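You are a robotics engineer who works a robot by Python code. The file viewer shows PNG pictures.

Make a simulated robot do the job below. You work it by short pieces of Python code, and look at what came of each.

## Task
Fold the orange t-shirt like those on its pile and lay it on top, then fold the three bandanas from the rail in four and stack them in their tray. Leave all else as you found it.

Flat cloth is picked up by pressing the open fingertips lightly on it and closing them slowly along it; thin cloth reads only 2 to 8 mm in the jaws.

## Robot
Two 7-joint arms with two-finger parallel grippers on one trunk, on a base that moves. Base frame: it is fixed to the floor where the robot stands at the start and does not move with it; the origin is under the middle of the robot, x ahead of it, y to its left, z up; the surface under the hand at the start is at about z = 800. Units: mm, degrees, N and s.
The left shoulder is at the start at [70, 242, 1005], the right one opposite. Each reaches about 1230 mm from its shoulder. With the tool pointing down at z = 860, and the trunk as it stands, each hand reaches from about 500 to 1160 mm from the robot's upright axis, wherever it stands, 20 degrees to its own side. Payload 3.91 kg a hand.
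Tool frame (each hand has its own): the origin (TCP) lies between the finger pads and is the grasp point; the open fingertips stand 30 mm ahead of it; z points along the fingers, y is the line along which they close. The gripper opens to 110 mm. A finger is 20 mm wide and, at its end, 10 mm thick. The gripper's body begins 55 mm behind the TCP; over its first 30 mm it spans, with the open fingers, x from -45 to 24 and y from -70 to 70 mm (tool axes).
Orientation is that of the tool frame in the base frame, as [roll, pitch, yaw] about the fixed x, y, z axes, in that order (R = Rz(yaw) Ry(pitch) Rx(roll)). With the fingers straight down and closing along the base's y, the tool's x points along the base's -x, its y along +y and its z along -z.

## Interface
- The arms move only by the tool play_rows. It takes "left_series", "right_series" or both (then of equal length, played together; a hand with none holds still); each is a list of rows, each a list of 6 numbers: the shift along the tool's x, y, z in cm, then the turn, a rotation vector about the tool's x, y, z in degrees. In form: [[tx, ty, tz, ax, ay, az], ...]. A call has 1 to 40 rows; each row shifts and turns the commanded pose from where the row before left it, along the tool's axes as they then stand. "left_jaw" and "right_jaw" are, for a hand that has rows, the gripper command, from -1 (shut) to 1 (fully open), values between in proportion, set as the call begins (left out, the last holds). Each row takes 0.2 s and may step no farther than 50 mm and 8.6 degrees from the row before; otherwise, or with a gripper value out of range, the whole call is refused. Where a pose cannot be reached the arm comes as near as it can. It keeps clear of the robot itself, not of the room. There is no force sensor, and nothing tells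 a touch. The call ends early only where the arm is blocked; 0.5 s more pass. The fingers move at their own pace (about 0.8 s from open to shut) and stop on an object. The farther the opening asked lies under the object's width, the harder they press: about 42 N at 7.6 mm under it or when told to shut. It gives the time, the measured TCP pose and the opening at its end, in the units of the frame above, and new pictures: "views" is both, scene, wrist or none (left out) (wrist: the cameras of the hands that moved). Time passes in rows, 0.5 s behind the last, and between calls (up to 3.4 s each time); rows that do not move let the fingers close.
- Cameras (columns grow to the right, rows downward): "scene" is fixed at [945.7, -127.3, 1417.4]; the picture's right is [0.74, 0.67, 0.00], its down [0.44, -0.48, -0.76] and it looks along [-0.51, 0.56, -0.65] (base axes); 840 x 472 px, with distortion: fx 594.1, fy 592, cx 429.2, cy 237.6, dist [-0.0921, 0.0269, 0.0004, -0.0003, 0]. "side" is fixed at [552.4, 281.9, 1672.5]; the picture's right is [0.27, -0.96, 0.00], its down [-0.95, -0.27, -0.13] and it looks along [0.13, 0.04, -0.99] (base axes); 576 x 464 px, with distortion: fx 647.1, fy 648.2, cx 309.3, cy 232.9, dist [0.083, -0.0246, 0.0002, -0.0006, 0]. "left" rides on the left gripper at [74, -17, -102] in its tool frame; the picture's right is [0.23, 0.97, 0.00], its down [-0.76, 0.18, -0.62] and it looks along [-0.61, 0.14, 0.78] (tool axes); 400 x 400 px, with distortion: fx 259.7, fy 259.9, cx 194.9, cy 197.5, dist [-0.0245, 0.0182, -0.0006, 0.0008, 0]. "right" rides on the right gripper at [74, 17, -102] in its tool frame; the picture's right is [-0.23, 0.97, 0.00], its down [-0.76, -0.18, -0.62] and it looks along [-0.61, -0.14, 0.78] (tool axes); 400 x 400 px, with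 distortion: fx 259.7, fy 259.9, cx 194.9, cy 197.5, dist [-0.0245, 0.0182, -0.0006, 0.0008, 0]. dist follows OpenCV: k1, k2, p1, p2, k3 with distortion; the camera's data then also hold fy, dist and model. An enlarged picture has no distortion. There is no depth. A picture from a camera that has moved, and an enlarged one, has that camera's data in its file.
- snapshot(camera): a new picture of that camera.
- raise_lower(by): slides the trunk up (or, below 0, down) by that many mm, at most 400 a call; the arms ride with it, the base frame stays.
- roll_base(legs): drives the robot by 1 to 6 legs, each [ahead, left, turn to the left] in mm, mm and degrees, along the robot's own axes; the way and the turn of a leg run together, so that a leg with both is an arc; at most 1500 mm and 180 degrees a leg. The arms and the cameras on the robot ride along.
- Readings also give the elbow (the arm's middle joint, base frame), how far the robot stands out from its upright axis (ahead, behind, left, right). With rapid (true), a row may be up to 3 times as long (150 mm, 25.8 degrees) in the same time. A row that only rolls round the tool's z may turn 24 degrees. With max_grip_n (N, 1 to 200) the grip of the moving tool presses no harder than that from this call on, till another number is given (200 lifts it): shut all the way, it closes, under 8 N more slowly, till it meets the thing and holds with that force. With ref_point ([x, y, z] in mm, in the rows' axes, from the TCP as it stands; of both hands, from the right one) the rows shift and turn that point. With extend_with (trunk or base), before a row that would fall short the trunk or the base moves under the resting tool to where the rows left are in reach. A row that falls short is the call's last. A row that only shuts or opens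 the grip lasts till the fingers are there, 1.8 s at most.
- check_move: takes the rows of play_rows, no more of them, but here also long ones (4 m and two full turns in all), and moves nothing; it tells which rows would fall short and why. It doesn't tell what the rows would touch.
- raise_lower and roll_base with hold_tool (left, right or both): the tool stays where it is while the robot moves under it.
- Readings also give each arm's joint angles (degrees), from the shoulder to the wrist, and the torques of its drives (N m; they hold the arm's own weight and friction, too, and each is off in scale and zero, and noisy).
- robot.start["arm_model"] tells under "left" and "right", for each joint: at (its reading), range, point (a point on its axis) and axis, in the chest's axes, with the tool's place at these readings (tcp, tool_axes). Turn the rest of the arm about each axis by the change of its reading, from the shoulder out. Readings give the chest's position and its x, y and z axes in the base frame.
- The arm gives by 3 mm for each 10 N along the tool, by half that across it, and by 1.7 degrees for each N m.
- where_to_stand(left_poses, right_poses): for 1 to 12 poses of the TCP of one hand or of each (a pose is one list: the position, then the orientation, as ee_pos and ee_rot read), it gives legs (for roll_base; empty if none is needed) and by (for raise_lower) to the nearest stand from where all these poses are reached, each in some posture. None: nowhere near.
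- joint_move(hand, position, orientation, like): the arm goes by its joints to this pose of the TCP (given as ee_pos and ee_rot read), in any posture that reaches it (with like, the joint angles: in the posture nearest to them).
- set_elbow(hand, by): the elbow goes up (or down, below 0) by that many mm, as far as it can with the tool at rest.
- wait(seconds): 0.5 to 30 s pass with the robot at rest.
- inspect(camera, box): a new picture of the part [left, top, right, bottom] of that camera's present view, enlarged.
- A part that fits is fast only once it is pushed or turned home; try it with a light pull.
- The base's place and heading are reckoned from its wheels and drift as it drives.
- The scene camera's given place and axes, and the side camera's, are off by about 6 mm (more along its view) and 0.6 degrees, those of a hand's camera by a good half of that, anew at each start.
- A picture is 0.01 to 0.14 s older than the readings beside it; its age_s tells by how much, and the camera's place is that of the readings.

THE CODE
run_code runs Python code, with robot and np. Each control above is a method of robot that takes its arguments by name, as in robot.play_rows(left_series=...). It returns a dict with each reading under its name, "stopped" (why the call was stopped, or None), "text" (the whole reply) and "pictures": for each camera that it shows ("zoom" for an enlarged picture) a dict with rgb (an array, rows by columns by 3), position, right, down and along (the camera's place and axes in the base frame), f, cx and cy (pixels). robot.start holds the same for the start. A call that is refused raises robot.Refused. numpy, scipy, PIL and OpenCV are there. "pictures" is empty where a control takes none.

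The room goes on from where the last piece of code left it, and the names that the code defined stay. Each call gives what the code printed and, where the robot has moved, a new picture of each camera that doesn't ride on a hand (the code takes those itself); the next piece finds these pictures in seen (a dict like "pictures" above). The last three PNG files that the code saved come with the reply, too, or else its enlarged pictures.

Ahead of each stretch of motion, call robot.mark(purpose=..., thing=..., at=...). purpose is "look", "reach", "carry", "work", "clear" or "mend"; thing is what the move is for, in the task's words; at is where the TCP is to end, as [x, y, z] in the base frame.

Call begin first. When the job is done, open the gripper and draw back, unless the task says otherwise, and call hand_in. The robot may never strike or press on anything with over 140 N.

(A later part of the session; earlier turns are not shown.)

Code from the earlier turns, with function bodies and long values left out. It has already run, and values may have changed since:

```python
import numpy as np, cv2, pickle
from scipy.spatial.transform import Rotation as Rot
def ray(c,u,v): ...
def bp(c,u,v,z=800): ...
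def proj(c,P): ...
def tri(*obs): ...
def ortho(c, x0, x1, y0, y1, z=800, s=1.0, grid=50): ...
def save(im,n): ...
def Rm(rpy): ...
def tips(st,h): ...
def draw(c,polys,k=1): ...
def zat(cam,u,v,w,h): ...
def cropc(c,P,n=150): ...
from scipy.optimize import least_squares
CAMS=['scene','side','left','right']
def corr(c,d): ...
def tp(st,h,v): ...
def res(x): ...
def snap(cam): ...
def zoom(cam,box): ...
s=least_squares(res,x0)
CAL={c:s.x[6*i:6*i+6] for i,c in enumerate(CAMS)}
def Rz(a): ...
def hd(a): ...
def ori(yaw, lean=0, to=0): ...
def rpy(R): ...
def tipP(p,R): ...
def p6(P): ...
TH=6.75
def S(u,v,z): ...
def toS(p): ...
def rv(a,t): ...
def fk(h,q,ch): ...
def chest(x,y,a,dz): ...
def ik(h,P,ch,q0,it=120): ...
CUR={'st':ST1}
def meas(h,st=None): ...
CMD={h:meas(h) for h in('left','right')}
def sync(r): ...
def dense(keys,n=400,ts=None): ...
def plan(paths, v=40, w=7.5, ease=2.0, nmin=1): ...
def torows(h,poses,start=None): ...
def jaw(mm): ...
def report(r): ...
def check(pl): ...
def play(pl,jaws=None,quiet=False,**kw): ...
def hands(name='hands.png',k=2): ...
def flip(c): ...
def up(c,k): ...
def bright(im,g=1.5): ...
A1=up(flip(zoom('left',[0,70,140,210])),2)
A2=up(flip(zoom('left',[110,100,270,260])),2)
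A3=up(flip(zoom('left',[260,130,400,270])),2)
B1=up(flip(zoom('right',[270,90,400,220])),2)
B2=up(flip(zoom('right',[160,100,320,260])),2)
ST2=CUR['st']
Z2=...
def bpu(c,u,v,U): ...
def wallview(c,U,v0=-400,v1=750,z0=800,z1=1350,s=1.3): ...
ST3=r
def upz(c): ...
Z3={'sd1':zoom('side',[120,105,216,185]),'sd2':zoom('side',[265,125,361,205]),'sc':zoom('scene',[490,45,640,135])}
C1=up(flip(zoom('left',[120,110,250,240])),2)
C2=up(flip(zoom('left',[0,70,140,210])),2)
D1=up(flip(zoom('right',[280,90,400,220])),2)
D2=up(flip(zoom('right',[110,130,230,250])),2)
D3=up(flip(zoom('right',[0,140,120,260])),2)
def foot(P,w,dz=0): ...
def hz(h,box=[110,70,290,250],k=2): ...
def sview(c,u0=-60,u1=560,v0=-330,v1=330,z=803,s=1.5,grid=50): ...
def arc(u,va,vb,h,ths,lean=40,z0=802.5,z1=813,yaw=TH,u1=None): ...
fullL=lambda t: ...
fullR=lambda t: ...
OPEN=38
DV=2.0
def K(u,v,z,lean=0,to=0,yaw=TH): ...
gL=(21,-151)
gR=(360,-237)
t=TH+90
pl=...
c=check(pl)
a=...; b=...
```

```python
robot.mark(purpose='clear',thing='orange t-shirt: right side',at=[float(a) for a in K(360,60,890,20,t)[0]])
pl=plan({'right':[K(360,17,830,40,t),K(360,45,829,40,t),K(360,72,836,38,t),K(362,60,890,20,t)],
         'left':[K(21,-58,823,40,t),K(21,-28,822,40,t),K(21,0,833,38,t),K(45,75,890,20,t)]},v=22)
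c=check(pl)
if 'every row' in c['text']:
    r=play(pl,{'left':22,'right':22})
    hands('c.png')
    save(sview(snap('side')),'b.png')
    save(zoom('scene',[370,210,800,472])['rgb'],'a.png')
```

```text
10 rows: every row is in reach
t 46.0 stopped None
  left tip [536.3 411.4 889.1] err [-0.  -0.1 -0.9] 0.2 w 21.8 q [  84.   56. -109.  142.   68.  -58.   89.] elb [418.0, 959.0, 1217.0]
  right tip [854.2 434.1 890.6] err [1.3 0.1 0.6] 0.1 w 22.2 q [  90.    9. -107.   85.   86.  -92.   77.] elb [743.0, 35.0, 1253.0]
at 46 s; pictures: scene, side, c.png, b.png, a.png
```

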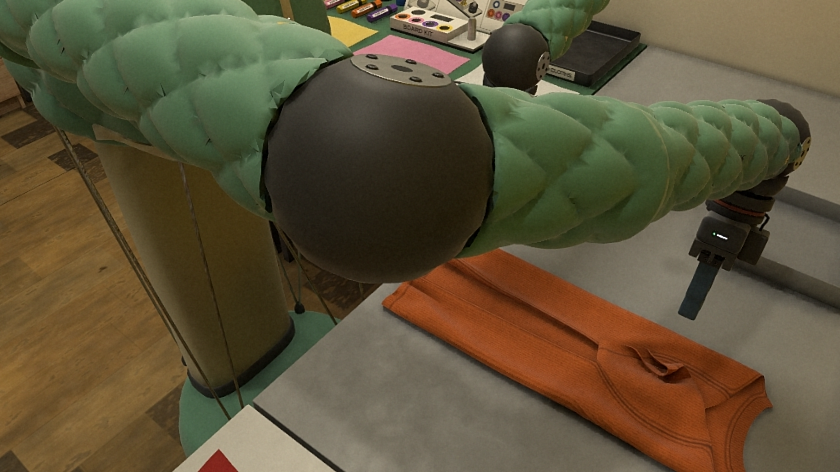

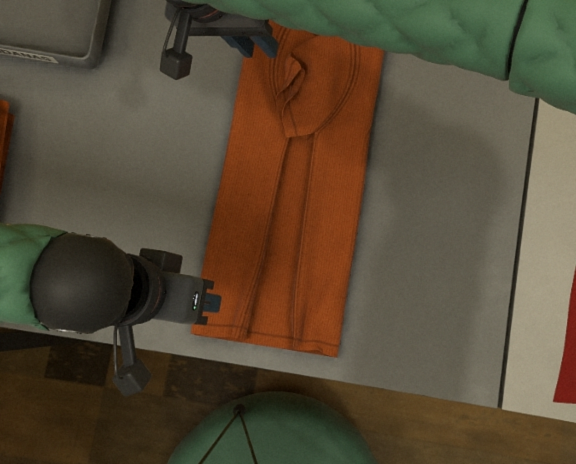

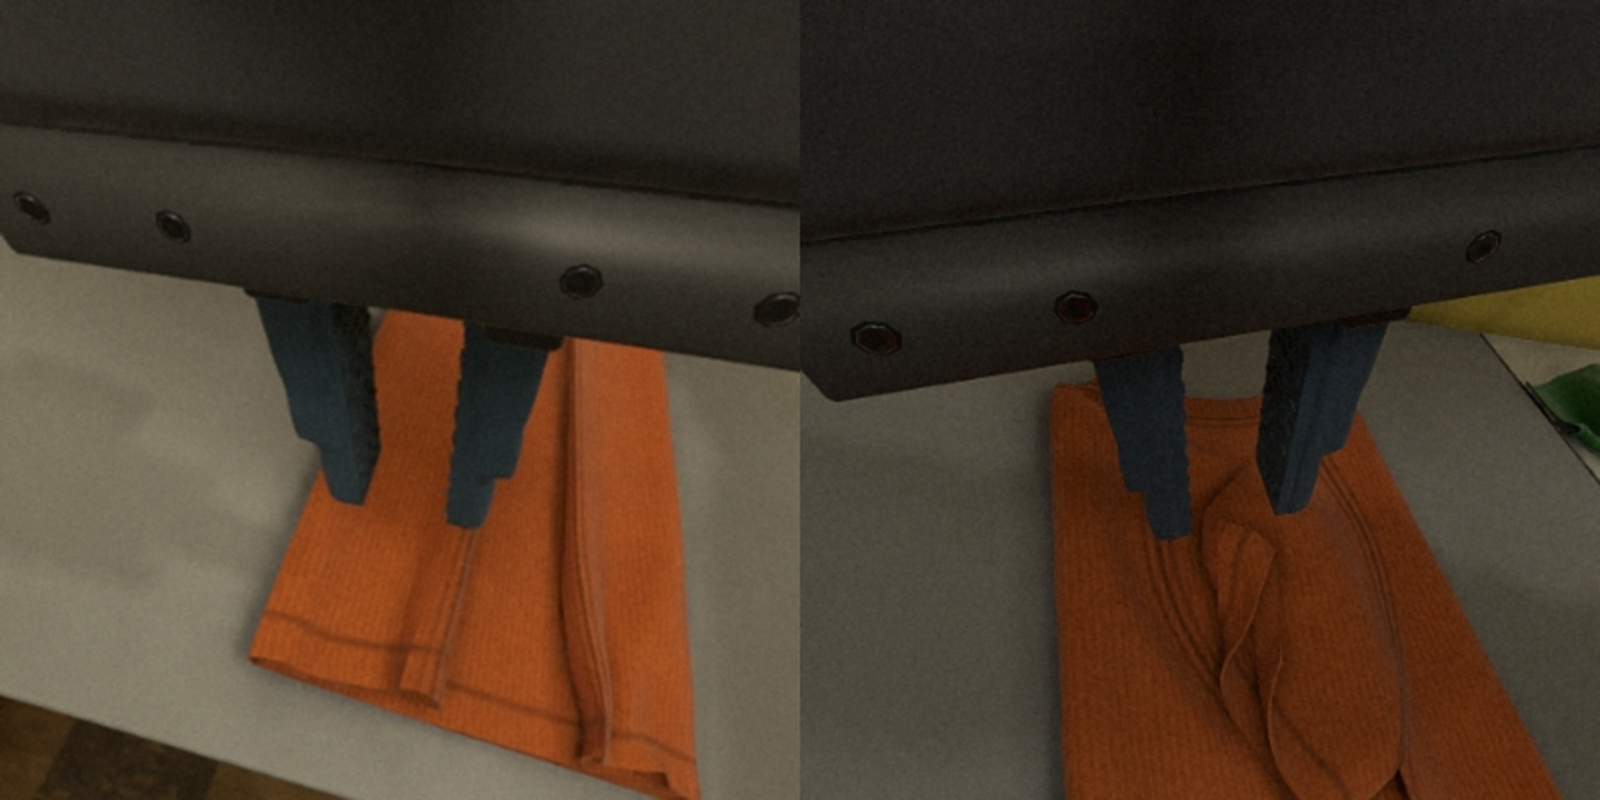

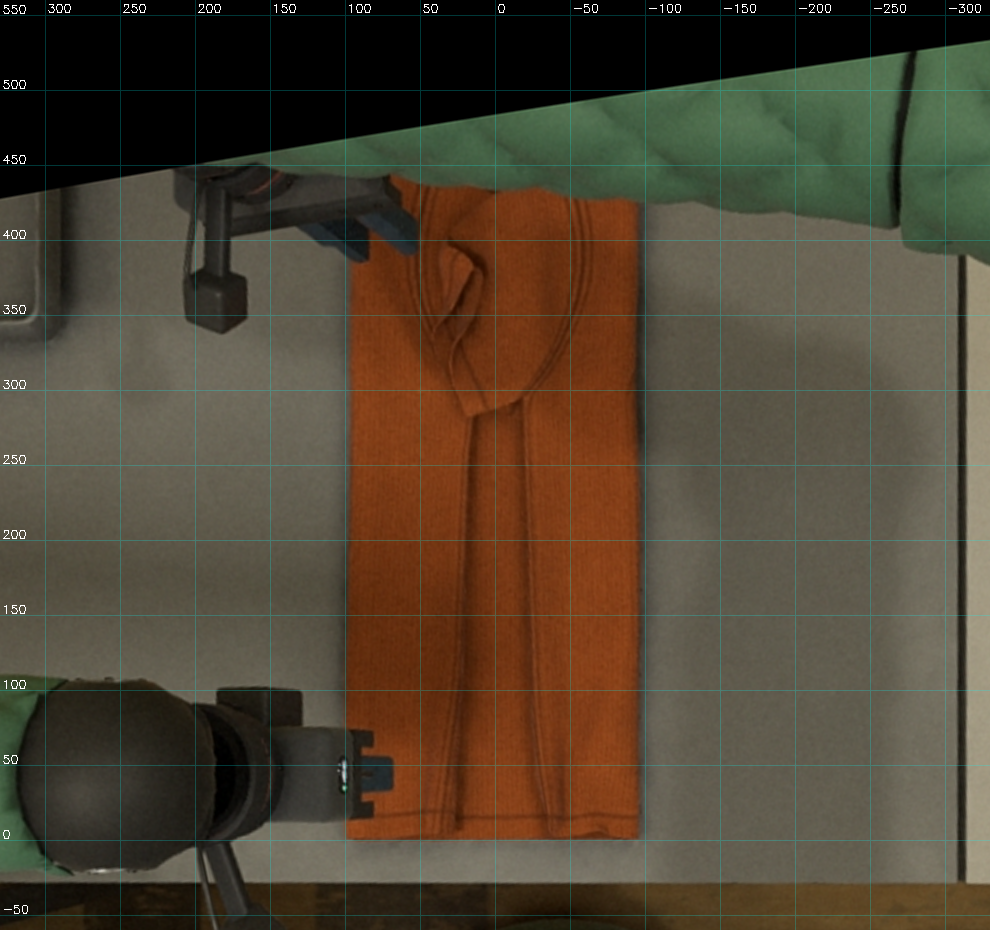

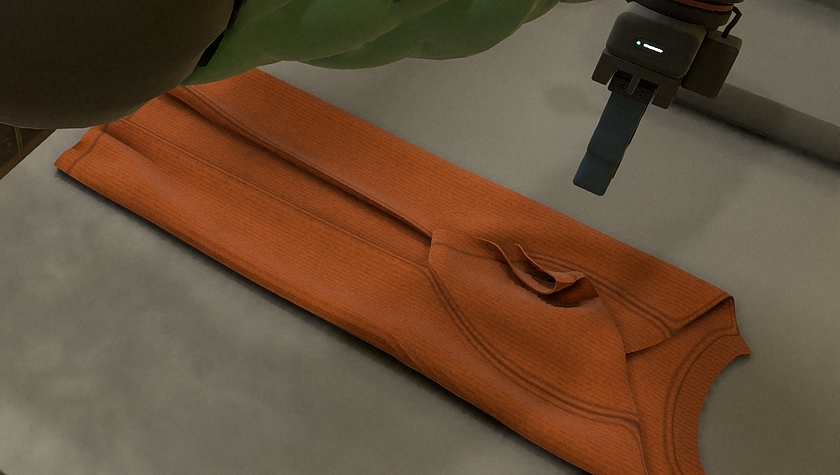

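```python
save(np.hstack([sview(zoom('scene',[640,330,840,443]),380,520,-120,130,805,3,20),sview(zoom('right',[150,120,290,260]),380,520,-120,130,805,3,20)]),'a.png')
def segd(a,b,c,d):
    s=np.linspace(0,1,25)[:,None];A=a+s*(b-a);B=c+s*(d-c)
    return np.linalg.norm(A[:,None]-B[None],axis=2).min()
def caps(h,q,ch):
    p,R,pt,ax=fk(h,q,ch);z=R[:,2];y=R[:,1];x=R[:,0]
    return [(pt[1],pt[3],62),(pt[3],pt[5],45),(pt[5],pt[5],48),(pt[5],p-110*z,42),(p-80*z-45*y-10*x,p-80*z+45*y-10*x,38),(p-125*z,p-110*z+80*x,20)]
def clear(qL,qR,ch):
    return min(segd(a,b,c,d)-r1-r2 for a,b,r1 in caps('left',qL,ch) for c,d,r2 in caps('right',qR,ch))
PC=np.array([590,812,0.]);PA=12.5
def PP(a,b,z): return PC+a*hd(PA)+b*hd(PA+90)+np.array([0,0,z])
st=CUR['st']
for head in (7,35,50,65):
    ch=chest(101,249,head,260);print('heading',head)
    for a,z,ll,lr in[(118,1085,15,-15),(0,960,28,0),(-100,860,40,10)]:
        qL,e1,r1,p1=ik('left',tipP(PP(a,-72,z),ori(PA+90,ll,PA+180)),ch,[80,80,-100,130,50,-60,150])
        qR,e2,r2,p2=ik('right',tipP(PP(a,72,z),ori(PA+270,lr,PA+180)),ch,[90,10,-110,80,85,-90,-120])
        print('  ',qL.round(),round(e1),round(r1),p1[3].round(),qR.round(),round(e2),round(r2),p2[3].round(),'clear',round(clear(qL,qR,ch)))
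```

```text
heading 7
   [ 83.  75. -78. 120.  79. -86. 140.] 0 0 [ 248. 1028. 1252.] [  89.  -22.  -80.   31.   95. -102. -171.] 266 50 [ 655.  310. 1262.] clear 64
   [ 52.  87. -68. 138.  52. -67. 154.] 0 0 [ 129. 1039. 1240.] [  85.  -22.  -95.   60.   87.  -86. -171.] 142 22 [ 652.  310. 1216.] clear 3
   [ 53.  92. -96. 143.   9. -57. 171.] 28 8 [  85. 1036. 1252.] [  70.  -22.  -97.   73.   63.  -89. -171.] 128 8 [ 624.  307. 1095.] clear -9
heading 35
   [ 91.  37. -88. 104.  81. -82. 135.] 0 0 [ 223.  989. 1273.] [  85.    0.  -75.   58.   93. -102. -171.] 0 17 [ 721.  425. 1223.] clear -24
   [ 52.  44. -60. 125.  49. -86. 136.] 0 0 [  90.  970. 1030.] [  88.    2.  -96.   80.   89.  -83. -170.] 0 0 [ 733.  411. 1239.] clear 32
   [  9.  38. -31. 135.  23. -80. 117.] 0 0 [-78. 807. 838.] [  86.   -3. -106.   88.   77.  -79. -153.] 0 0 [ 701.  448. 1214.] clear 48
heading 50
   [ 92.  18. -89.  94.  82. -80. 129.] 0 0 [ 201.  943. 1283.] [  82.   22.  -73.   73.   94. -102. -171.] 0 9 [ 790.  430. 1208.] clear -10
   [ 60.  28. -69. 116.  49. -85. 131.] 0 0 [  70.  932. 1027.] [  88.   22.  -97.   91.   88.  -82. -162.] 0 0 [ 790.  435. 1246.] clear 42
   [ 24.  29. -47. 128.  25. -80. 114.] 0 0 [-81. 779. 830.] [  87.   14. -107.   98.   76.  -79. -146.] 0 0 [ 750.  489. 1225.] clear 48
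heading 65
   [ 92.  -1. -89.  83.  84. -78. 122.] 0 0 [ 182.  883. 1287.] [  82.   44.  -74.   86.   99.  -98. -171.] 0 4 [ 841.  435. 1218.] clear -1
   [ 65.  12. -76. 107.  52. -82. 126.] 0 0 [  47.  890. 1043.] [  88.   42.  -96.  102.   87.  -83. -157.] 0 0 [ 832.  458. 1244.] clear 46
   [ 34.  19. -61. 120.  28. -78. 111.] 0 0 [-90. 750. 840.] [  86.   33. -105.  107.   73.  -81. -140.] 0 0 [ 790.  524. 1218.] clear 48
at 46 s; pictures: a.png
```

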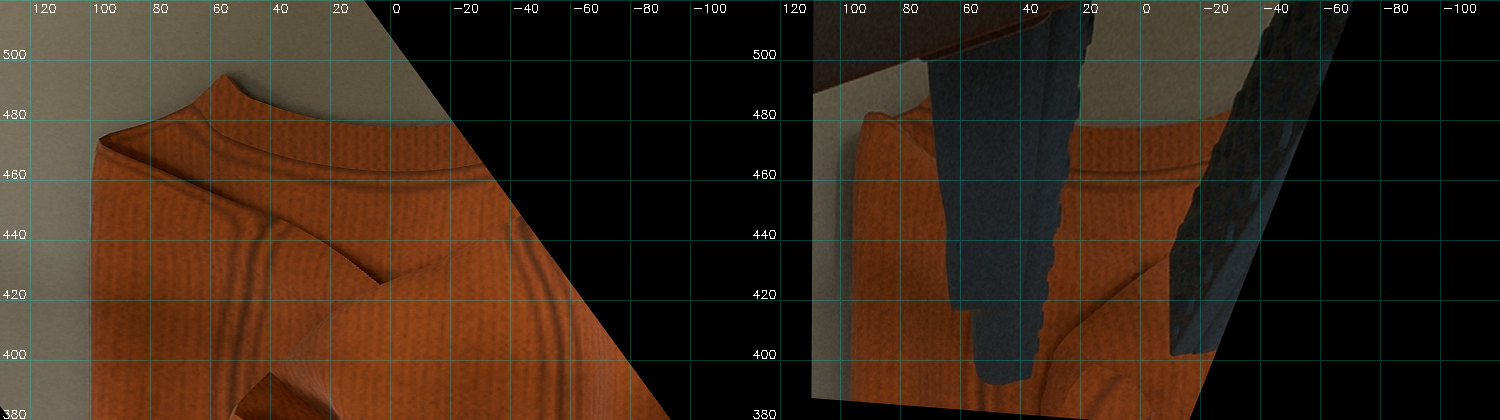

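```python
def sh(c):  # pictures taken after the drive: shift into the start frame
    d=dict(c);d['position']=np.array(c['position'])-DV*hd(TH+90);return d
obs={'teal BL':[(A3,10,531),(sh(C1),153,634)],
'teal BR':[(A2,47,568),(sh(C2),541,671),(sh(D1),441,650)],
'teal BR back':[(A2,90,528),(sh(D1),491,580)],
'teal TL':[(A3,125,126),(sh(C1),285,104)],
'teal TR':[(A2,163,185)],
'purple BL':[(A2,160,593),(sh(C2),713,716)],
'purple BR':[(A1,279,526),(B1,401,590),(sh(D2),485,630)],
'purple TR':[(A1,358,88),(sh(D2),402,135)],
'purple TL':[(A2,257,203),(sh(D1),546,100)],
'blue BL':[(A1,425,559),(sh(D2),648,603)],
'blue BL back':[(A1,413,515),(sh(D2),625,562)],
'rail L':[(A3,35,135),(sh(C1),168,125)]}
for n,o in obs.items():
    if len(o)>1: p,e=tri(*o);print(n,toS(p),e)
save(bright(D3['rgb'],1.8),'a.png')
```

```text
teal BL [ 526.4  511.1 1083.3] [0.7, 0.7]
teal BR [ 512.2  236.2 1079.1] [3.2, 1.2, 2.6]
teal BR back [ 497.3  217.4 1097.5] [0.4, 0.4]
teal TL [ 524.7  502.8 1227.4] [1.9, 1.9]
purple BL [ 521.4  191.3 1075.9] [0.7, 0.7]
purple BR [ 503.3  -77.2 1087.3] [2.2, 0.9, 2.9]
purple TR [ 487.9  -74.7 1226.9] [0.6, 0.6]
purple TL [ 485.9  179.2 1223.4] [0.1, 0.1]
blue BL [ 477.5 -113.1 1090. ] [0.4, 0.4]
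blue BL back [ 487.2 -112.4 1100.7] [0.4, 0.4]
rail L [ 526.4  533.8 1217.7] [0.8, 0.8]
at 46 s; pictures: a.png
```

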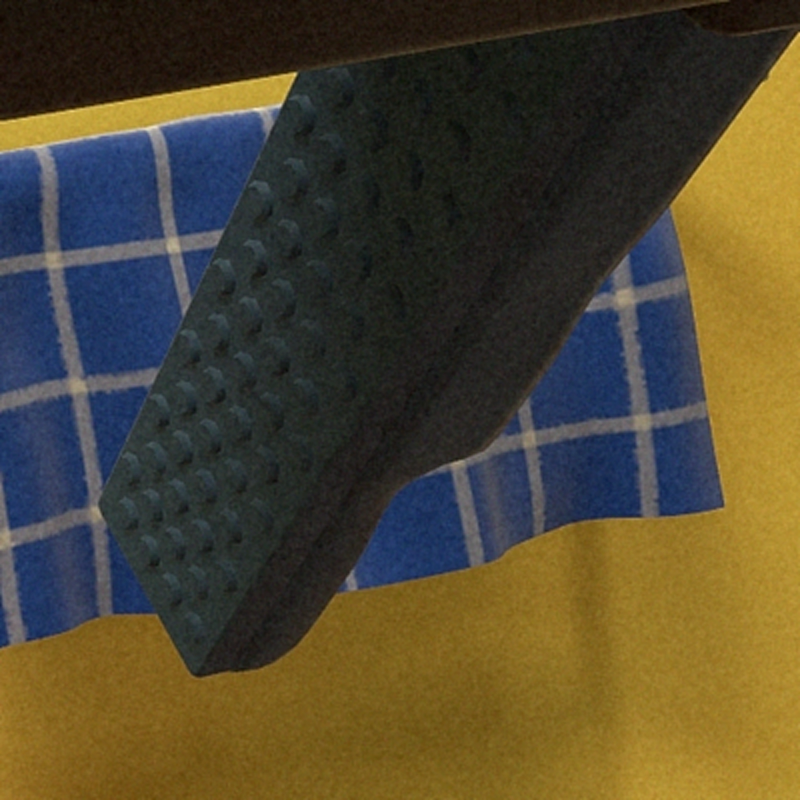

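```python
CAL0={k:v.copy() for k,v in CAL.items()}
def raw(c,cam,flipped=False,cal=None):
    d=(cal or CAL0)[cam];o={k:v for k,v in c.items()}
    s=-1 if flipped else 1
    A2_=np.stack([s*np.array(c['right']),s*np.array(c['down']),c['along']],1)
    A=A2_@Rot.from_rotvec(np.radians(d[3:])).as_matrix().T
    o['position']=np.array(c['position'])-A@d[:3];o['right'],o['down'],o['along']=A.T;o['flipped']=flipped
    return o
def app(c,d,drift=None):
    o=corr(c,d)
    if c.get('flipped'): o['right']=-o['right'];o['down']=-o['down']
    if drift is not None:
        Q=Rz(drift[2]);c0=np.array([101,249,0.]);o['position']=Q@(o['position']-c0)+c0+[drift[0],drift[1],0]
        for k in('right','down','along'):o[k]=Q@o[k]
    return o
def drf(P,dr): c0=np.array([101,249,0.]);return Rz(dr[2])@(P-c0)+c0+[dr[0],dr[1],0]
V={n:(cam,raw(c,cam,True),mv) for n,cam,c,mv in[('A1','left',A1,0),('A2','left',A2,0),('A3','left',A3,0),('B1','right',B1,0),('B2','right',B2,0),('C1','left',C1,1),('C2','left',C2,1),('D1','right',D1,1),('D2','right',D2,1),('D3','right',D3,1)]}
OB={'teal BL':[('A3',10,531),('C1',153,634)],'teal x1':[('A3',108,463),('C1',286,551)],'teal x2':[('A3',168,235),('C1',351,248)],
'teal BR':[('A2',47,568),('C2',541,671),('D1',441,650)],'teal x3':[('A2',25,370),('C2',464,519)][:1]+[],
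'teal BR back':[('A2',90,528),('D1',491,580)],
'purple BL':[('A2',160,593),('C2',713,716)],
'purple x0':[('A2',303,319),('D1',659,218)],'purple x3':[('A2',282,421),('D1',677,352)],
'purple BR':[('A1',279,526),('B1',401,590),('D2',485,630)],
'purple x1':[('A1',219,415),('B1',316,513),('D2',384,537)],'purple x2':[('A1',104,387),('B1',204,535),('D2',259,559)],
'purple x4':[('A1',124,272),('B1',178,421),('D2',230,424)],
'purple TR':[('A1',358,88),('D2',402,135)],
'blue BL':[('A1',425,559),('D2',648,603)],'blue BL back':[('A1',413,515),('D2',625,562)],
'blue x1':[('A1',546,486),('D2',735,475)],'blue x2':[('A1',637,493),('B1',750,425),('B2',208,545)],
'blue BR':[('B2',657,529),('D3',725,507)],'blue x3':[('B2',597,475),('D3',645,420)],'blue x4':[('B2',586,395),('D3',627,298)],
'rail L':[('A3',35,135),('C1',168,125)]}
OB={k:v for k,v in OB.items() if len(v)>1};on=list(OB)
kn2=[('side',raw(Z2['sdL'],'side'),tp(ST2,'left',[-10,-55,29.7]),(1453-1152,129),0),('side',raw(Z2['sdL2'],'side'),tp(ST2,'left',[-10,55,29.7]),(329,600-461),0),
('side',raw(Z2['sdR'],'side'),tp(ST2,'right',[-10,-55,29.7]),(0,0),0)][:2]+[('side',raw(Z2['sdR'],'side'),tp(ST2,'right',[-10,55,29.7]),(942-576,594-461),0),
('side',raw(Z3['sd1'],'side'),tp(ST3,'right',[-10,55,29.7]),(336,142),1),('side',raw(Z3['sd2'],'side'),tp(ST3,'right',[-10,-55,29.7]),(843-576,142),1),
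('scene',raw(Z2['scR'],'scene'),tp(ST2,'right',[10,55,29.7]),(1518-840,172),0),('scene',raw(Z2['scL'],'scene'),tp(ST2,'left',[10,55,29.7]),(575,711-475),0),
('scene',raw(Z3['sc'],'scene'),tp(ST3,'right',[10,55,29.7]),(524,197),1)]
def res2(x):
    r=list(res(x[:39]));D={c:x[6*i:6*i+6] for i,c in enumerate(CAMS)};dr=x[39:42]
    VV={n:app(c,D[cam],dr if mv else None) for n,(cam,c,mv) in V.items()}
    for i,n in enumerate(on):
        P=x[42+3*i:45+3*i]
        for vn,u,v in OB[n]:
            c=VV[vn];r+=list((proj(c,P)[0]-[u,v])*np.linalg.norm(P-c['position'])/c['f']/1.2)
    for cam,c,P,uv,mv in kn2:
        cc=app(c,D[cam]);P=drf(P,dr) if mv else P
        r+=list((proj(cc,P)[0]-uv)*np.linalg.norm(P-cc['position'])/cc['f']/1.0)
    r+=list(dr/[3,3,.4]);return np.array(r)
x0=np.r_[s.x,0,0,0,np.ravel([tri(*[(app(V[vn][1],CAL0[V[vn][0]]),u,v) for vn,u,v in OB[n]])[0] for n in on])]
s2=least_squares(res2,x0,loss='soft_l1',f_scale=1.5)
np.set_printoptions(precision=2)
CALn={c:s2.x[6*i:6*i+6] for i,c in enumerate(CAMS)};print(CALn,'drift',s2.x[39:42]);print(s2.x[24:39].reshape(-1,3))
np.set_printoptions(precision=1)
for i,n in enumerate(on):print(n,toS(s2.x[42+3*i:45+3*i]))
print(s2.fun)
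```

```text
{'scene': array([-6.37, -1.83, -4.87, -0.28, -0.33, -0.55]), 'side': array([ 0.26,  0.35,  5.41, -0.32, -0.17, -0.12]), 'left': array([ 0.26,  0.34,  3.75, -0.11, -0.02,  0.26]), 'right': array([ 4.19,  2.82,  4.13, -0.01, -0.03,  0.13])} drift [-1.22 -0.2  -0.31]
[[479.34 511.17 803.02]
 [522.2  148.55 803.46]
 [770.77 546.57 802.55]
 [751.17 580.53 803.43]
 [508.65  14.5  799.34]]
teal BL [ 519.   506.9 1086.2]
teal x1 [ 514.2  475.9 1114.9]
teal x2 [ 515.6  473.9 1193.7]
teal BR [ 512.4  234.7 1079.5]
teal BR back [ 526.1  224.  1094.2]
purple BL [ 516.9  191.6 1077. ]
purple x0 [ 512.1  157.6 1187.8]
purple x3 [ 507.9  157.9 1148.9]
purple BR [ 503.8  -78.8 1087.2]
purple x1 [ 508.1  -56.3 1117.8]
purple x2 [ 514.7  -20.6 1118.4]
purple x4 [ 511.   -19.6 1157.1]
purple TR [ 513.2  -85.5 1230.4]
blue BL [ 507.  -127.7 1084.7]
blue BL back [ 517.4 -127.1 1096.2]
blue x1 [ 501.1 -158.5 1115.5]
blue x2 [ 514.9 -195.9 1116.6]
blue BR [ 510.1 -397.7 1079.9]
blue x3 [ 504.9 -372.7 1111.8]
blue x4 [ 503.  -374.4 1149.8]
rail L [ 519.1  528.7 1218.5]
[-0.3 -0.9 -0.2 -0.1 -0.4  0.3 -0.7  0.1  0.2 -0.3 -0.7 -0.2  0.5  0.4
 -0.4 -0.6  1.   0.5 -0.1  0.4  0.6 -0.2 -0.2  0.5  0.2 -0.3  0.3  0.3
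  0.4 -0.   0.3  0.5  0.2 -0.3  0.   0.3 -0.3  0.2  0.3 -0.4 -0.2  0.3
 -0.2 -0.3 -0.4 -0.1 -1.6 -0.5 -0.7 -0.7 -0.8 -1.4  0.1  0.1  0.8 -0.8
 -0.4 -0.3  0.1  0.2  1.1 -0.6 -0.1  1.3  2.1  1.4  1.2 -0.1 -0.1  0.6
 -0.1  0.3 -0.6  0.3  0.   0.1 -0.2 -0.1  0.3  0.  -0.1 -0.   0.1  0.1
 -0.5 -0.1  0.6 -0.5 -0.4  0.   0.2  0.4 -0.1 -0.1  0.2 -0.  -0.2 -0.
  0.   0.  -0.   0.1 -0.2 -0.   0.2 -0.   0.   0.  -0.  -0.2 -0.2 -0.1
  0.1  0.4  0.   0.  -0.4  0.   0.2  0.1  0.1  0.2  0.3  0.  -0.3 -0.3
  0.1  0.1 -0.1 -0.  -0.1 -0.1  0.3 -0.   0.1  0.  -0.1 -0.   0.1  0.
 -0.1 -0.   0.   0.  -0.   0.1 -0.2 -0.   0.2 -0.1  0.3 -0.5 -0.1  0.4
 -0.2  0.   0.  -0.  -0.  -0.  -0.2  0.   0.2 -0.  -0.2  0.   0.2 -0.
  0.1  0.  -0.2 -0.7 -0.3  0.4 -0.1  0.1  0.4  1.3 -0.3 -0.4  0.3 -0.3
  0.1  0.3 -0.1  0.1 -0.3 -0.4 -0.1 -0.8]
at 46 s; pictures: none, as the robot has not moved
```

```python
CAL.update(CALn)
DRF={'Q':np.eye(3),'t':np.zeros(3)}
def adddrift(dx,dy,dth,c0):
    c0=np.array([c0[0],c0[1],0.]);Q=Rz(dth);tt=c0-Q@c0+np.array([dx,dy,0])
    DRF['Q']=Q@DRF['Q'];DRF['t']=Q@DRF['t']+tt
    for h in CMD: CMD[h]=(Q@CMD[h][0]+tt,Q@CMD[h][1])
adddrift(*s2.x[39:42],(101,249))
def meas(h,st=None):
    st=st or CUR['st']; return (DRF['Q']@np.array(st[h+'_ee_pos'],float)+DRF['t'],DRF['Q']@Rm(st[h+'_ee_rot']))
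def fix(c,cam):
    o=corr(c,CAL[cam])
    if cam in('left','right'):
        o['position']=DRF['Q']@o['position']+DRF['t']
        for k in('right','down','along'):o[k]=DRF['Q']@o[k]
    return o
def snap(cam): return fix(robot.snapshot(camera=cam)['pictures'][cam],cam)
def zoom(cam,box): return fix(robot.inspect(camera=cam,box=[int(b) for b in box])['pictures']['zoom'],cam)
def K(u,v,z,lean=0,to=0,yaw=TH): return tipP(S(u,v,z),ori(yaw,lean,to))
def mark(purpose,thing,P): robot.mark(purpose=purpose,thing=thing,at=[round(float(a),1) for a in (P[0] if isinstance(P,tuple) else P)])
YL,YR=TH-90,TH+90;B=TH+180
gL=(441,83);gR=(441,-80)
pl=plan({'left':[K(220,130,895,5,TH+90,TH-45),K(400,92,860,3,B,YL),K(*gL,826,0,B,YL)],
         'right':[K(380,-70,880,5,TH+90,TH+45),K(430,-88,855,0,B,YR),K(*gR,826,0,B,YR)]},w=8.3)
c=check(pl)
if 'every row' in c['text']:
    mark('reach','orange t-shirt: both shoulder corners',K(*gL,803,0,B,YL))
    r=play(pl,{'left':OPEN,'right':OPEN})
    a=hz('left');b=hz('right')
    save(bright(np.hstack([draw(a,foot(K(*gL,806,0,B,YL),OPEN)),draw(b,foot(K(*gR,806,0,B,YR),OPEN))]),1.3),'a.png')
```

```text
15 rows: every row is in reach
t 49.5 stopped None
  left tip [929.3 463.1 825.6] err [ 0.5 -1.1 -0.4] 0.3 w 37.8 q [  88.   30. -111.   87.   89.  -68.  -33.] elb [592.0, 797.0, 1242.0]
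  right tip [948.7 300.9 826.5] err [ 0.7 -1.4  0.5] 0.2 w 38.2 q [  85.   25. -106.   85.   86.  -72.  -29.] elb [723.0, -121.0, 1214.0]
at 49 s; pictures: scene, side, a.png
```

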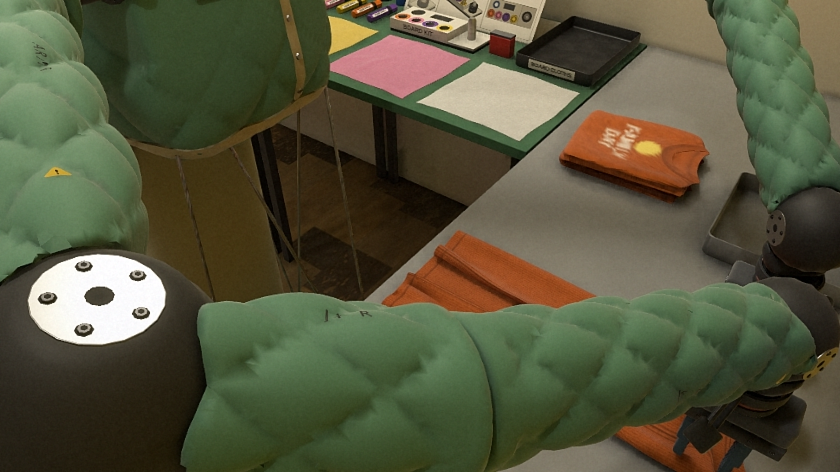

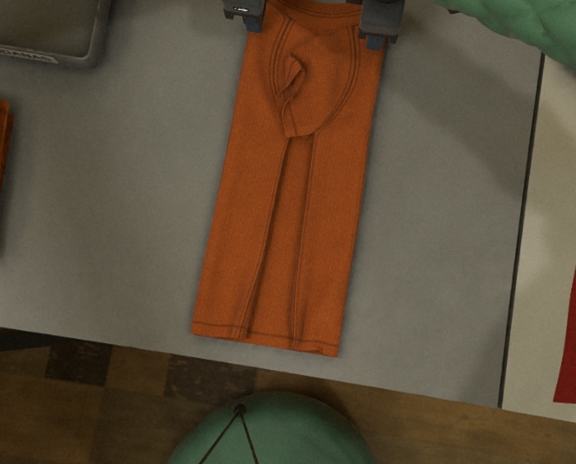

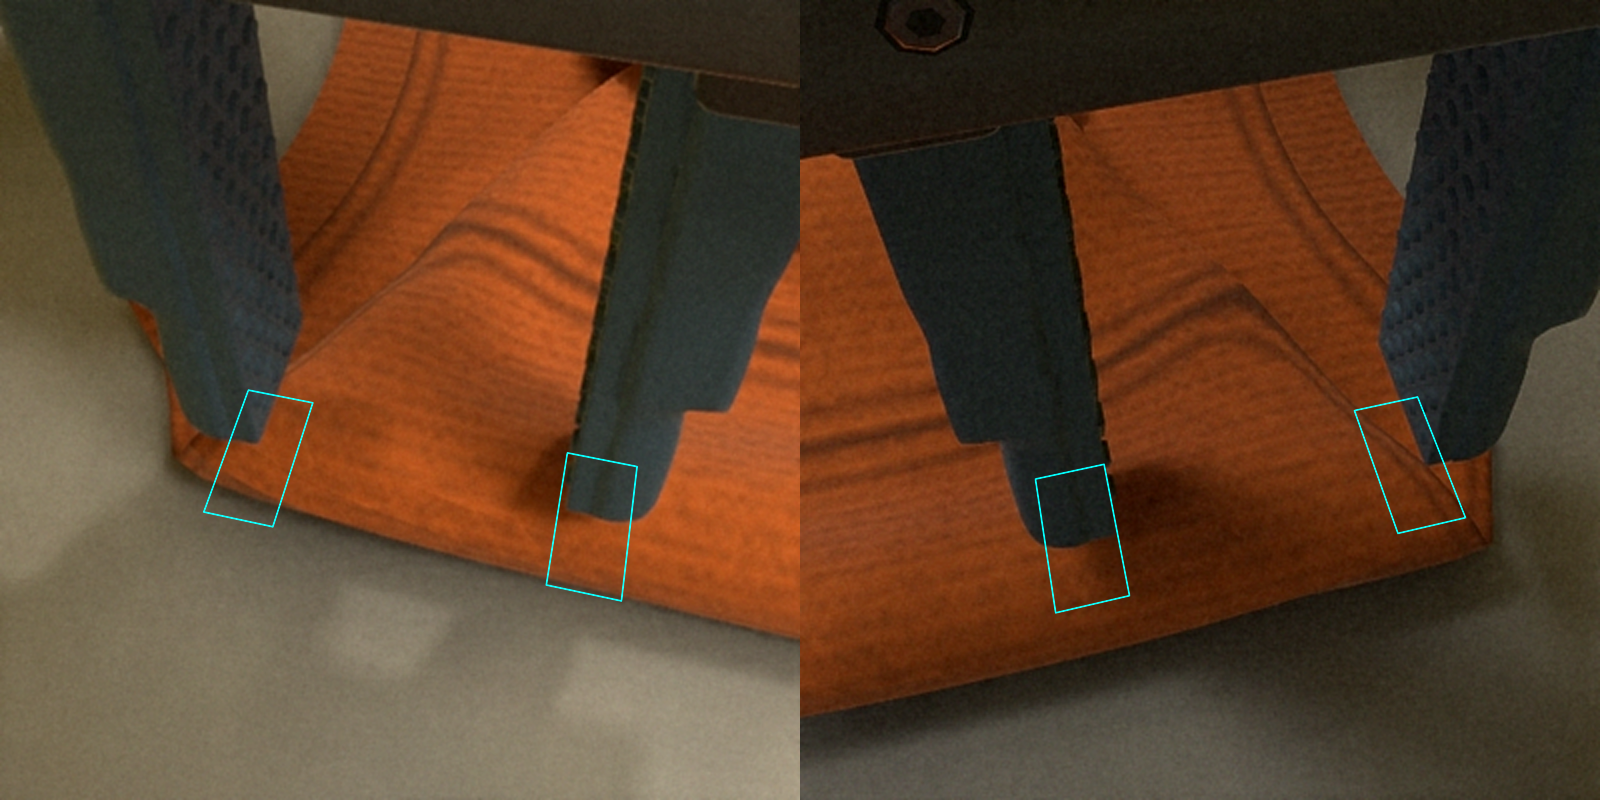

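```python
gL=(441,78);gR=(441,-81);zc=803.0
r=play(plan({'left':[K(*gL,zc,0,B,YL)],'right':[K(*gR,zc,0,B,YR)]},v=10,ease=1.5))
def pinch(targets,n=4,force=25):
    pl={h:[(CMD[h][0]+(P[0]-CMD[h][0])*f,P[1]) for f in list(np.linspace(0,1,n+1)[1:])+[1]] for h,P in targets.items()}
    play(pl,{h:0 for h in pl},max_grip_n=7.5)
    return play({h:[CMD[h]] for h in pl},{h:0 for h in pl},max_grip_n=force)
r=pinch({'left':K(gL[0]-14,gL[1],zc,0,B,YL),'right':K(gR[0]-14,gR[1],zc,0,B,YR)})
a=hz('left');b=hz('right');save(bright(np.hstack([a['rgb'],b['rgb']]),1.4),'a.png')
```

```text
t 50.8 stopped None
  left tip [930.  458.1 804.4] err [ 0.6 -1.1  1.4] 0.2 w 37.8 q [  86.   29. -111.   86.   88.  -67.  -33.] elb [595.0, 789.0, 1228.0]
  right tip [949.6 300.5 805.3] err [ 1.5 -0.7  2.3] 0.2 w 38.2 q [  83.   25. -106.   83.   85.  -71.  -30.] elb [723.0, -116.0, 1201.0]
t 52.3 stopped None
  left tip [916.2 456.1 804.4] err [ 0.8 -1.5  1.4] 0.2 w 20.3 q [  86.   30. -111.   88.   87.  -67.  -31.] elb [591.0, 796.0, 1228.0]
  right tip [935.4 299.1 804.9] err [ 1.2 -0.4  1.9] 0.3 w 24.6 q [  83.   26. -106.   86.   84.  -71.  -28.] elb [721.0, -123.0, 1201.0]
t 53.1 stopped None
  left tip [915.9 456.2 804.2] err [ 0.5 -1.4  1.2] 0.2 w 4.7 q [  86.   30. -111.   88.   87.  -67.  -31.] elb [591.0, 796.0, 1228.0]
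  right tip [935.6 298.9 805.2] err [ 1.4 -0.7  2.2] 0.2 w 7.8 q [  83.   26. -106.   86.   84.  -71.  -28.] elb [721.0, -124.0, 1200.9]
at 53 s; pictures: scene, side, a.png
```

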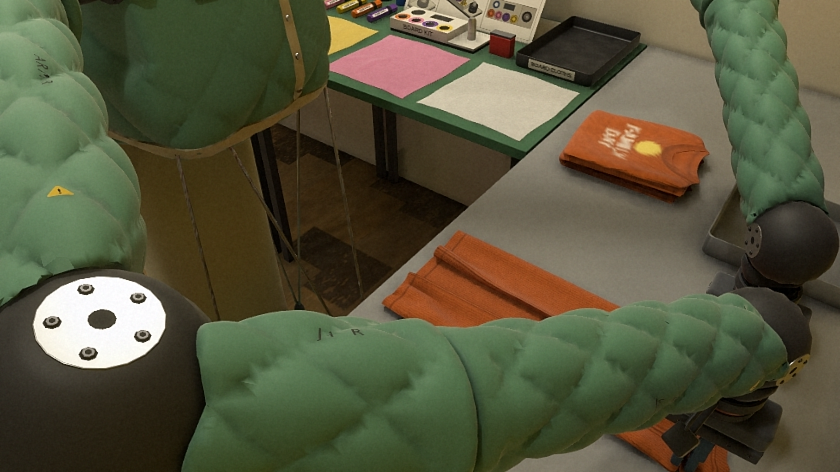

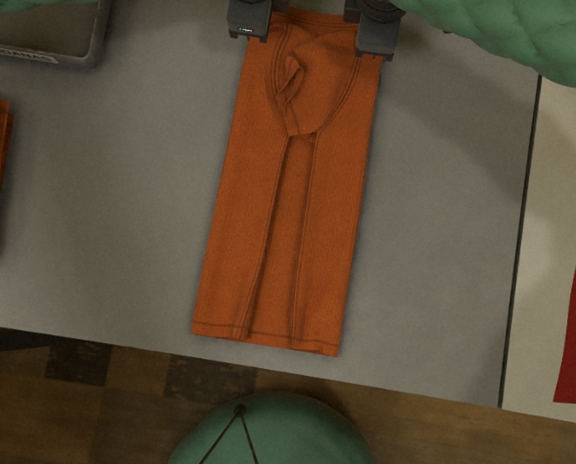

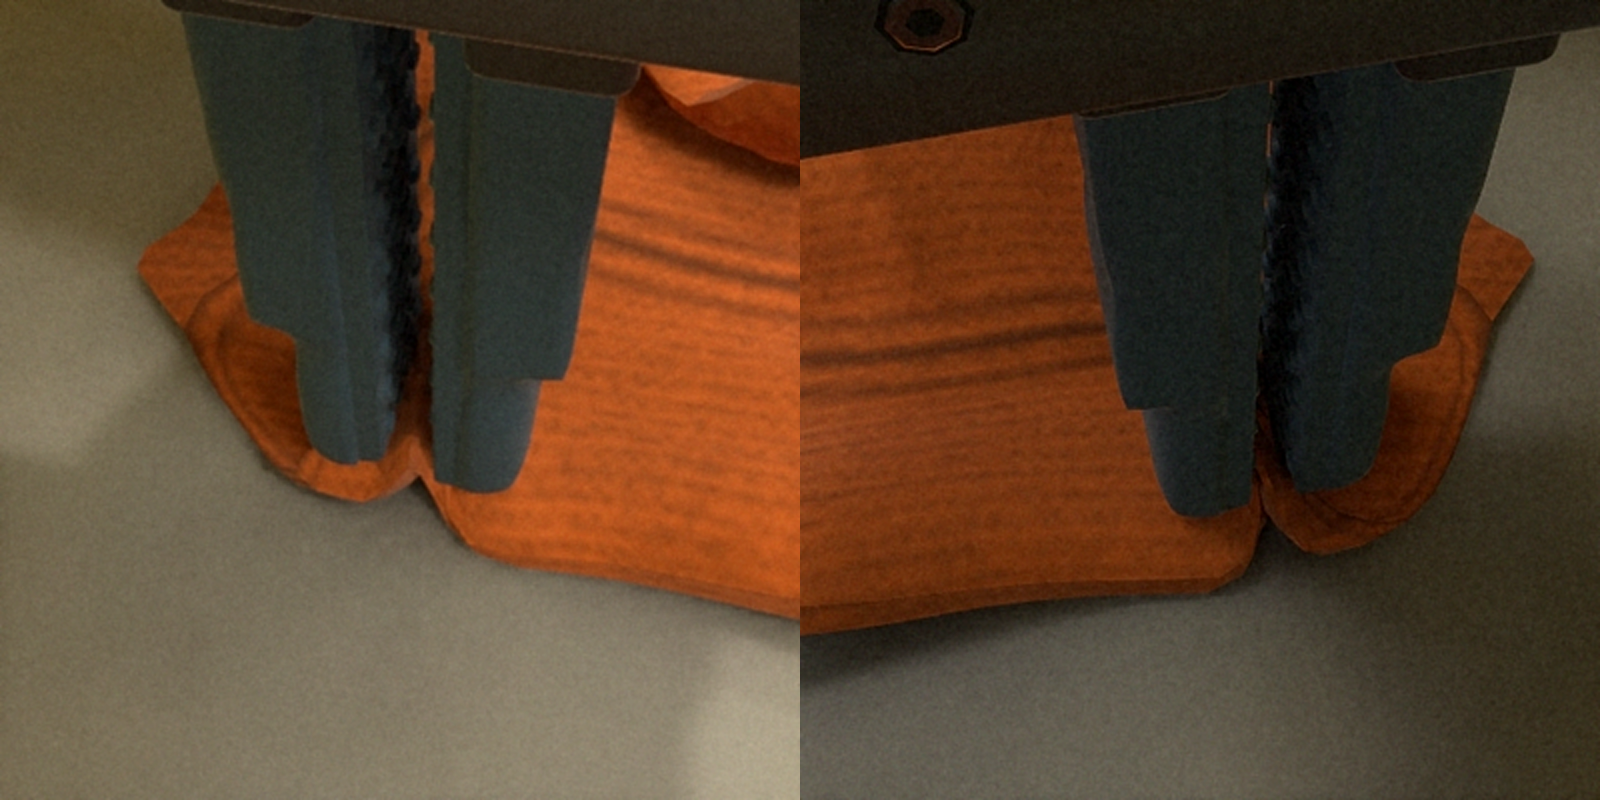

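```python
way=[(394,850,8),(320,928,20),(234,1000,30),(168,942,38),(104,884,40),(62,846,40)]
pl=plan({'left':[K(u,78.5,z,l,B,YL) for u,z,l in way],'right':[K(u,-81.5,z,l,B,YR) for u,z,l in way]},v=32)
c=check(pl)
if 'every row' in c['text']:
    mark('work','orange t-shirt: fold in half, collar to hem',K(40,78,826,40,B,YL))
    r=play(pl)
    hands('c.png')
    save(sview(snap('side'),-100,400,-250,250,808,1.8),'b.png')
```

```text
19 rows: left hand would fall short: row 17, 18 (row 17: joint 4 at its end (1 is at the shoulder); short by 31.0 mm and 0.0 degrees; the last pose is in reach with the trunk moved by 50.0 mm; with extend_with the robot looks for a place from which the rows are in reach)
at 54 s; pictures: scene, side
```

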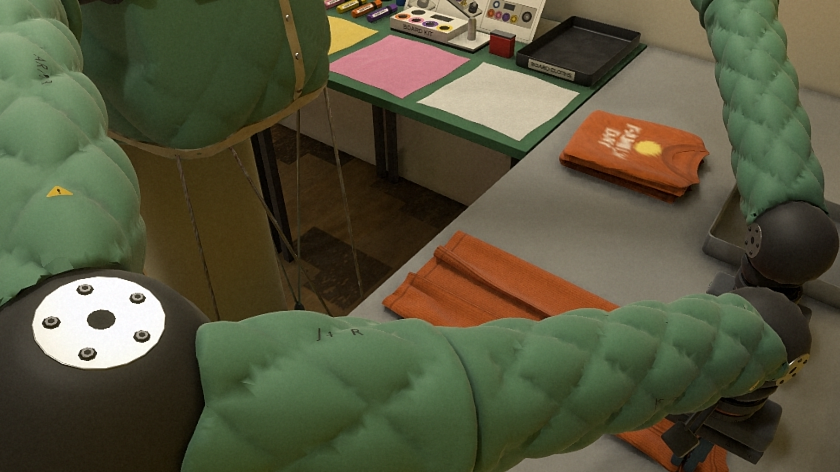

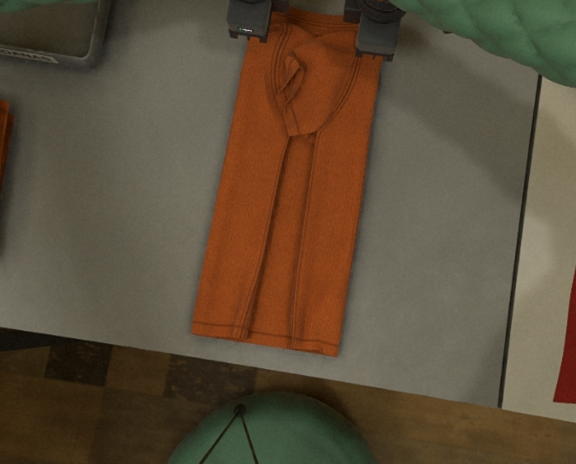

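```python
def two(way,vl=78.5,vr=-81.5,**k): return plan({'left':[K(u,vl,z,l,B,YL) for u,z,l in way],'right':[K(u,vr,z,l,B,YR) for u,z,l in way]},**k)
mark('work','orange t-shirt: fold in half, collar to hem',K(40,78,826,40,B,YL))
r=play(two(way[:3],v=32))
r=robot.raise_lower(by=110,hold_tool='both');CUR['st']=r;report(r);print(r['chest position'])
sync(r)
pl=two(way[3:],v=32);check(two(way[3:]+[(36,824,40),(-10,826,40)],v=32))
hands('c.png')
```

```text
t 56.2 stopped None
  left tip [723.4 434.  999. ] err [-0.4 -1.3 -1. ] 0.2 w 4.3 q [ 101.   44. -111.  134.   54.  -77.    7.] elb [504.0, 894.0, 1329.0]
  right tip [ 743.7  275.3 1000.4] err [ 1.3 -1.3  0.4] 0.3 w 3.5 q [  96.   37. -106.  132.   55.  -82.   10.] elb [688.0, -222.0, 1305.0]
t 58.6 stopped None
  left tip [724.1 434.2 998.5] err [ 0.3 -1.1 -1.5] 0.2 w 4.3 q [  92.   42. -116.  131.   42.  -74.   11.] elb [521.0, 883.0, 1373.0]
  right tip [ 743.3  275.4 1000.1] err [ 0.9 -1.1  0.2] 0.3 w 3.5 q [  89.   35. -112.  128.   44.  -78.   14.] elb [695.0, -208.0, 1351.0]
[115.0, 248.9, 1372.8]
12 rows: every row is in reach
at 59 s; pictures: scene, side, c.png
```

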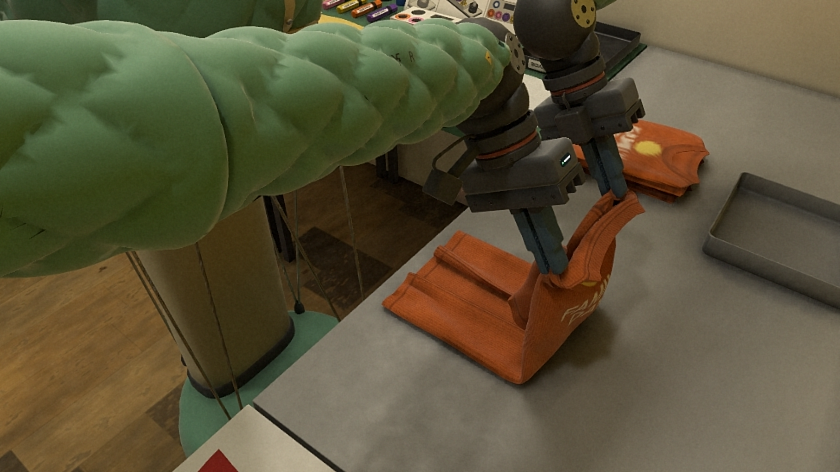

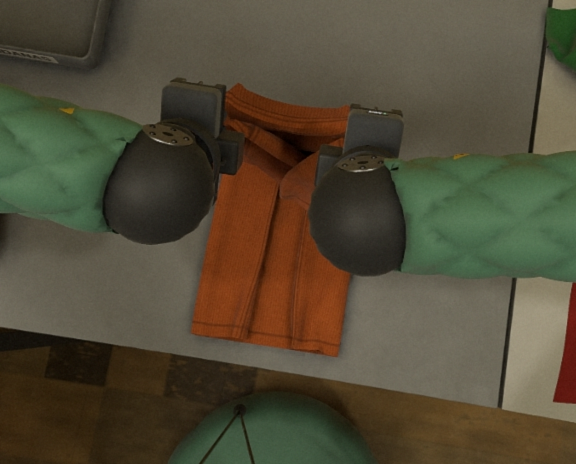

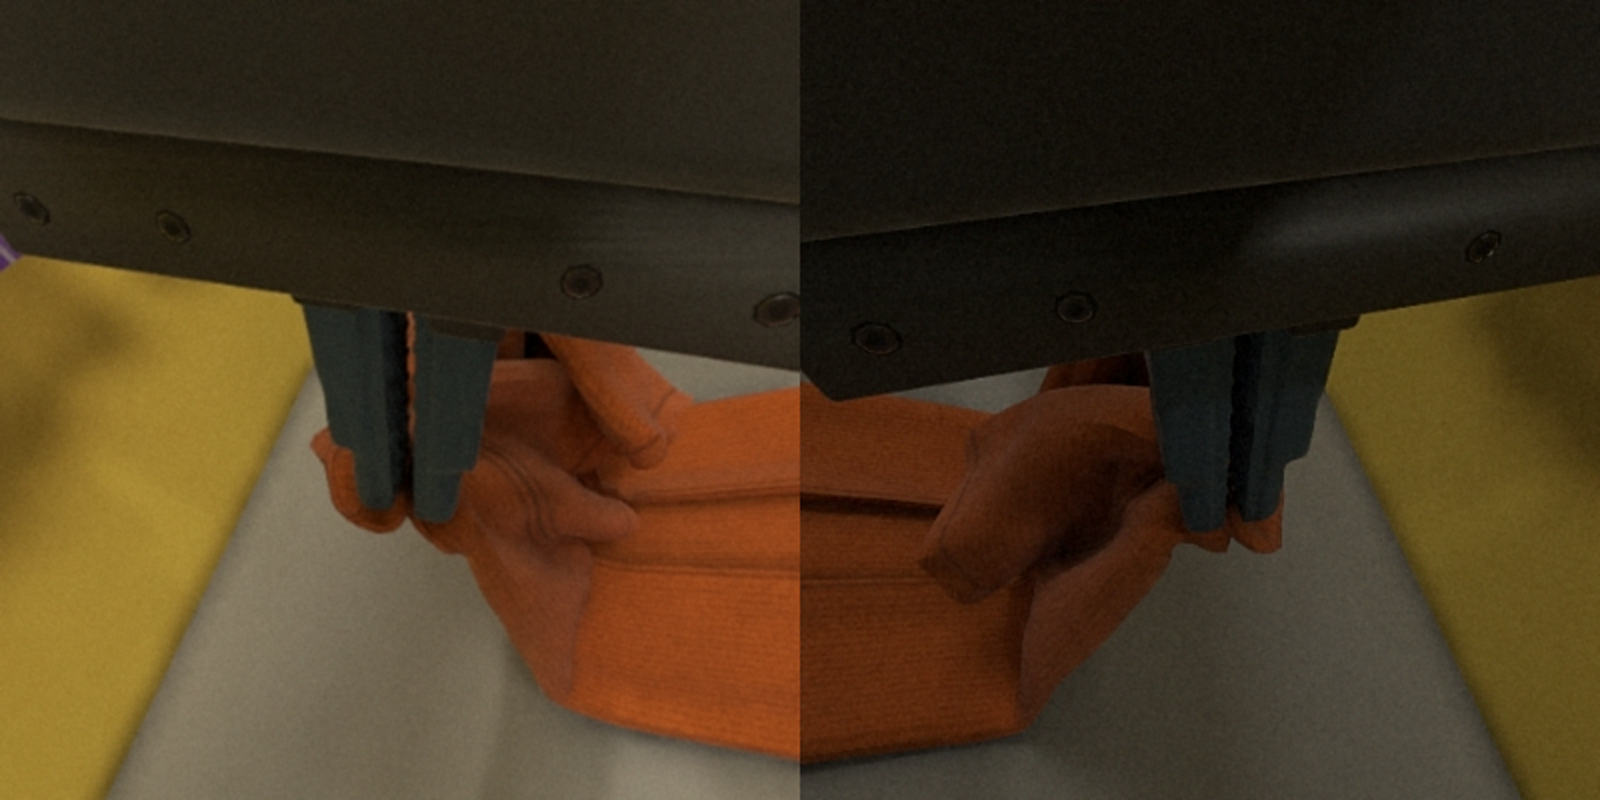

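```python
r=play(pl)
hands('c.png')
save(sview(snap('side'),-100,400,-250,250,808,1.8),'b.png')
save(zoom('scene',[350,200,680,420])['rgb'],'a.png')
```

```text
t 62.2 stopped None
  left tip [552.5 415.2 847.3] err [-0.3  0.   1.3] 0.3 w 4.3 q [  68.   39. -126.  137.    3.  -90.   27.] elb [500.0, 859.0, 1192.0]
  right tip [572.1 256.8 845.2] err [ 0.2  0.5 -1. ] 0.4 w 3.5 q [  70.   28. -126.  134.    8.  -95.   33.] elb [679.0, -157.0, 1184.0]
at 62 s; pictures: scene, side, c.png, b.png, a.png
```

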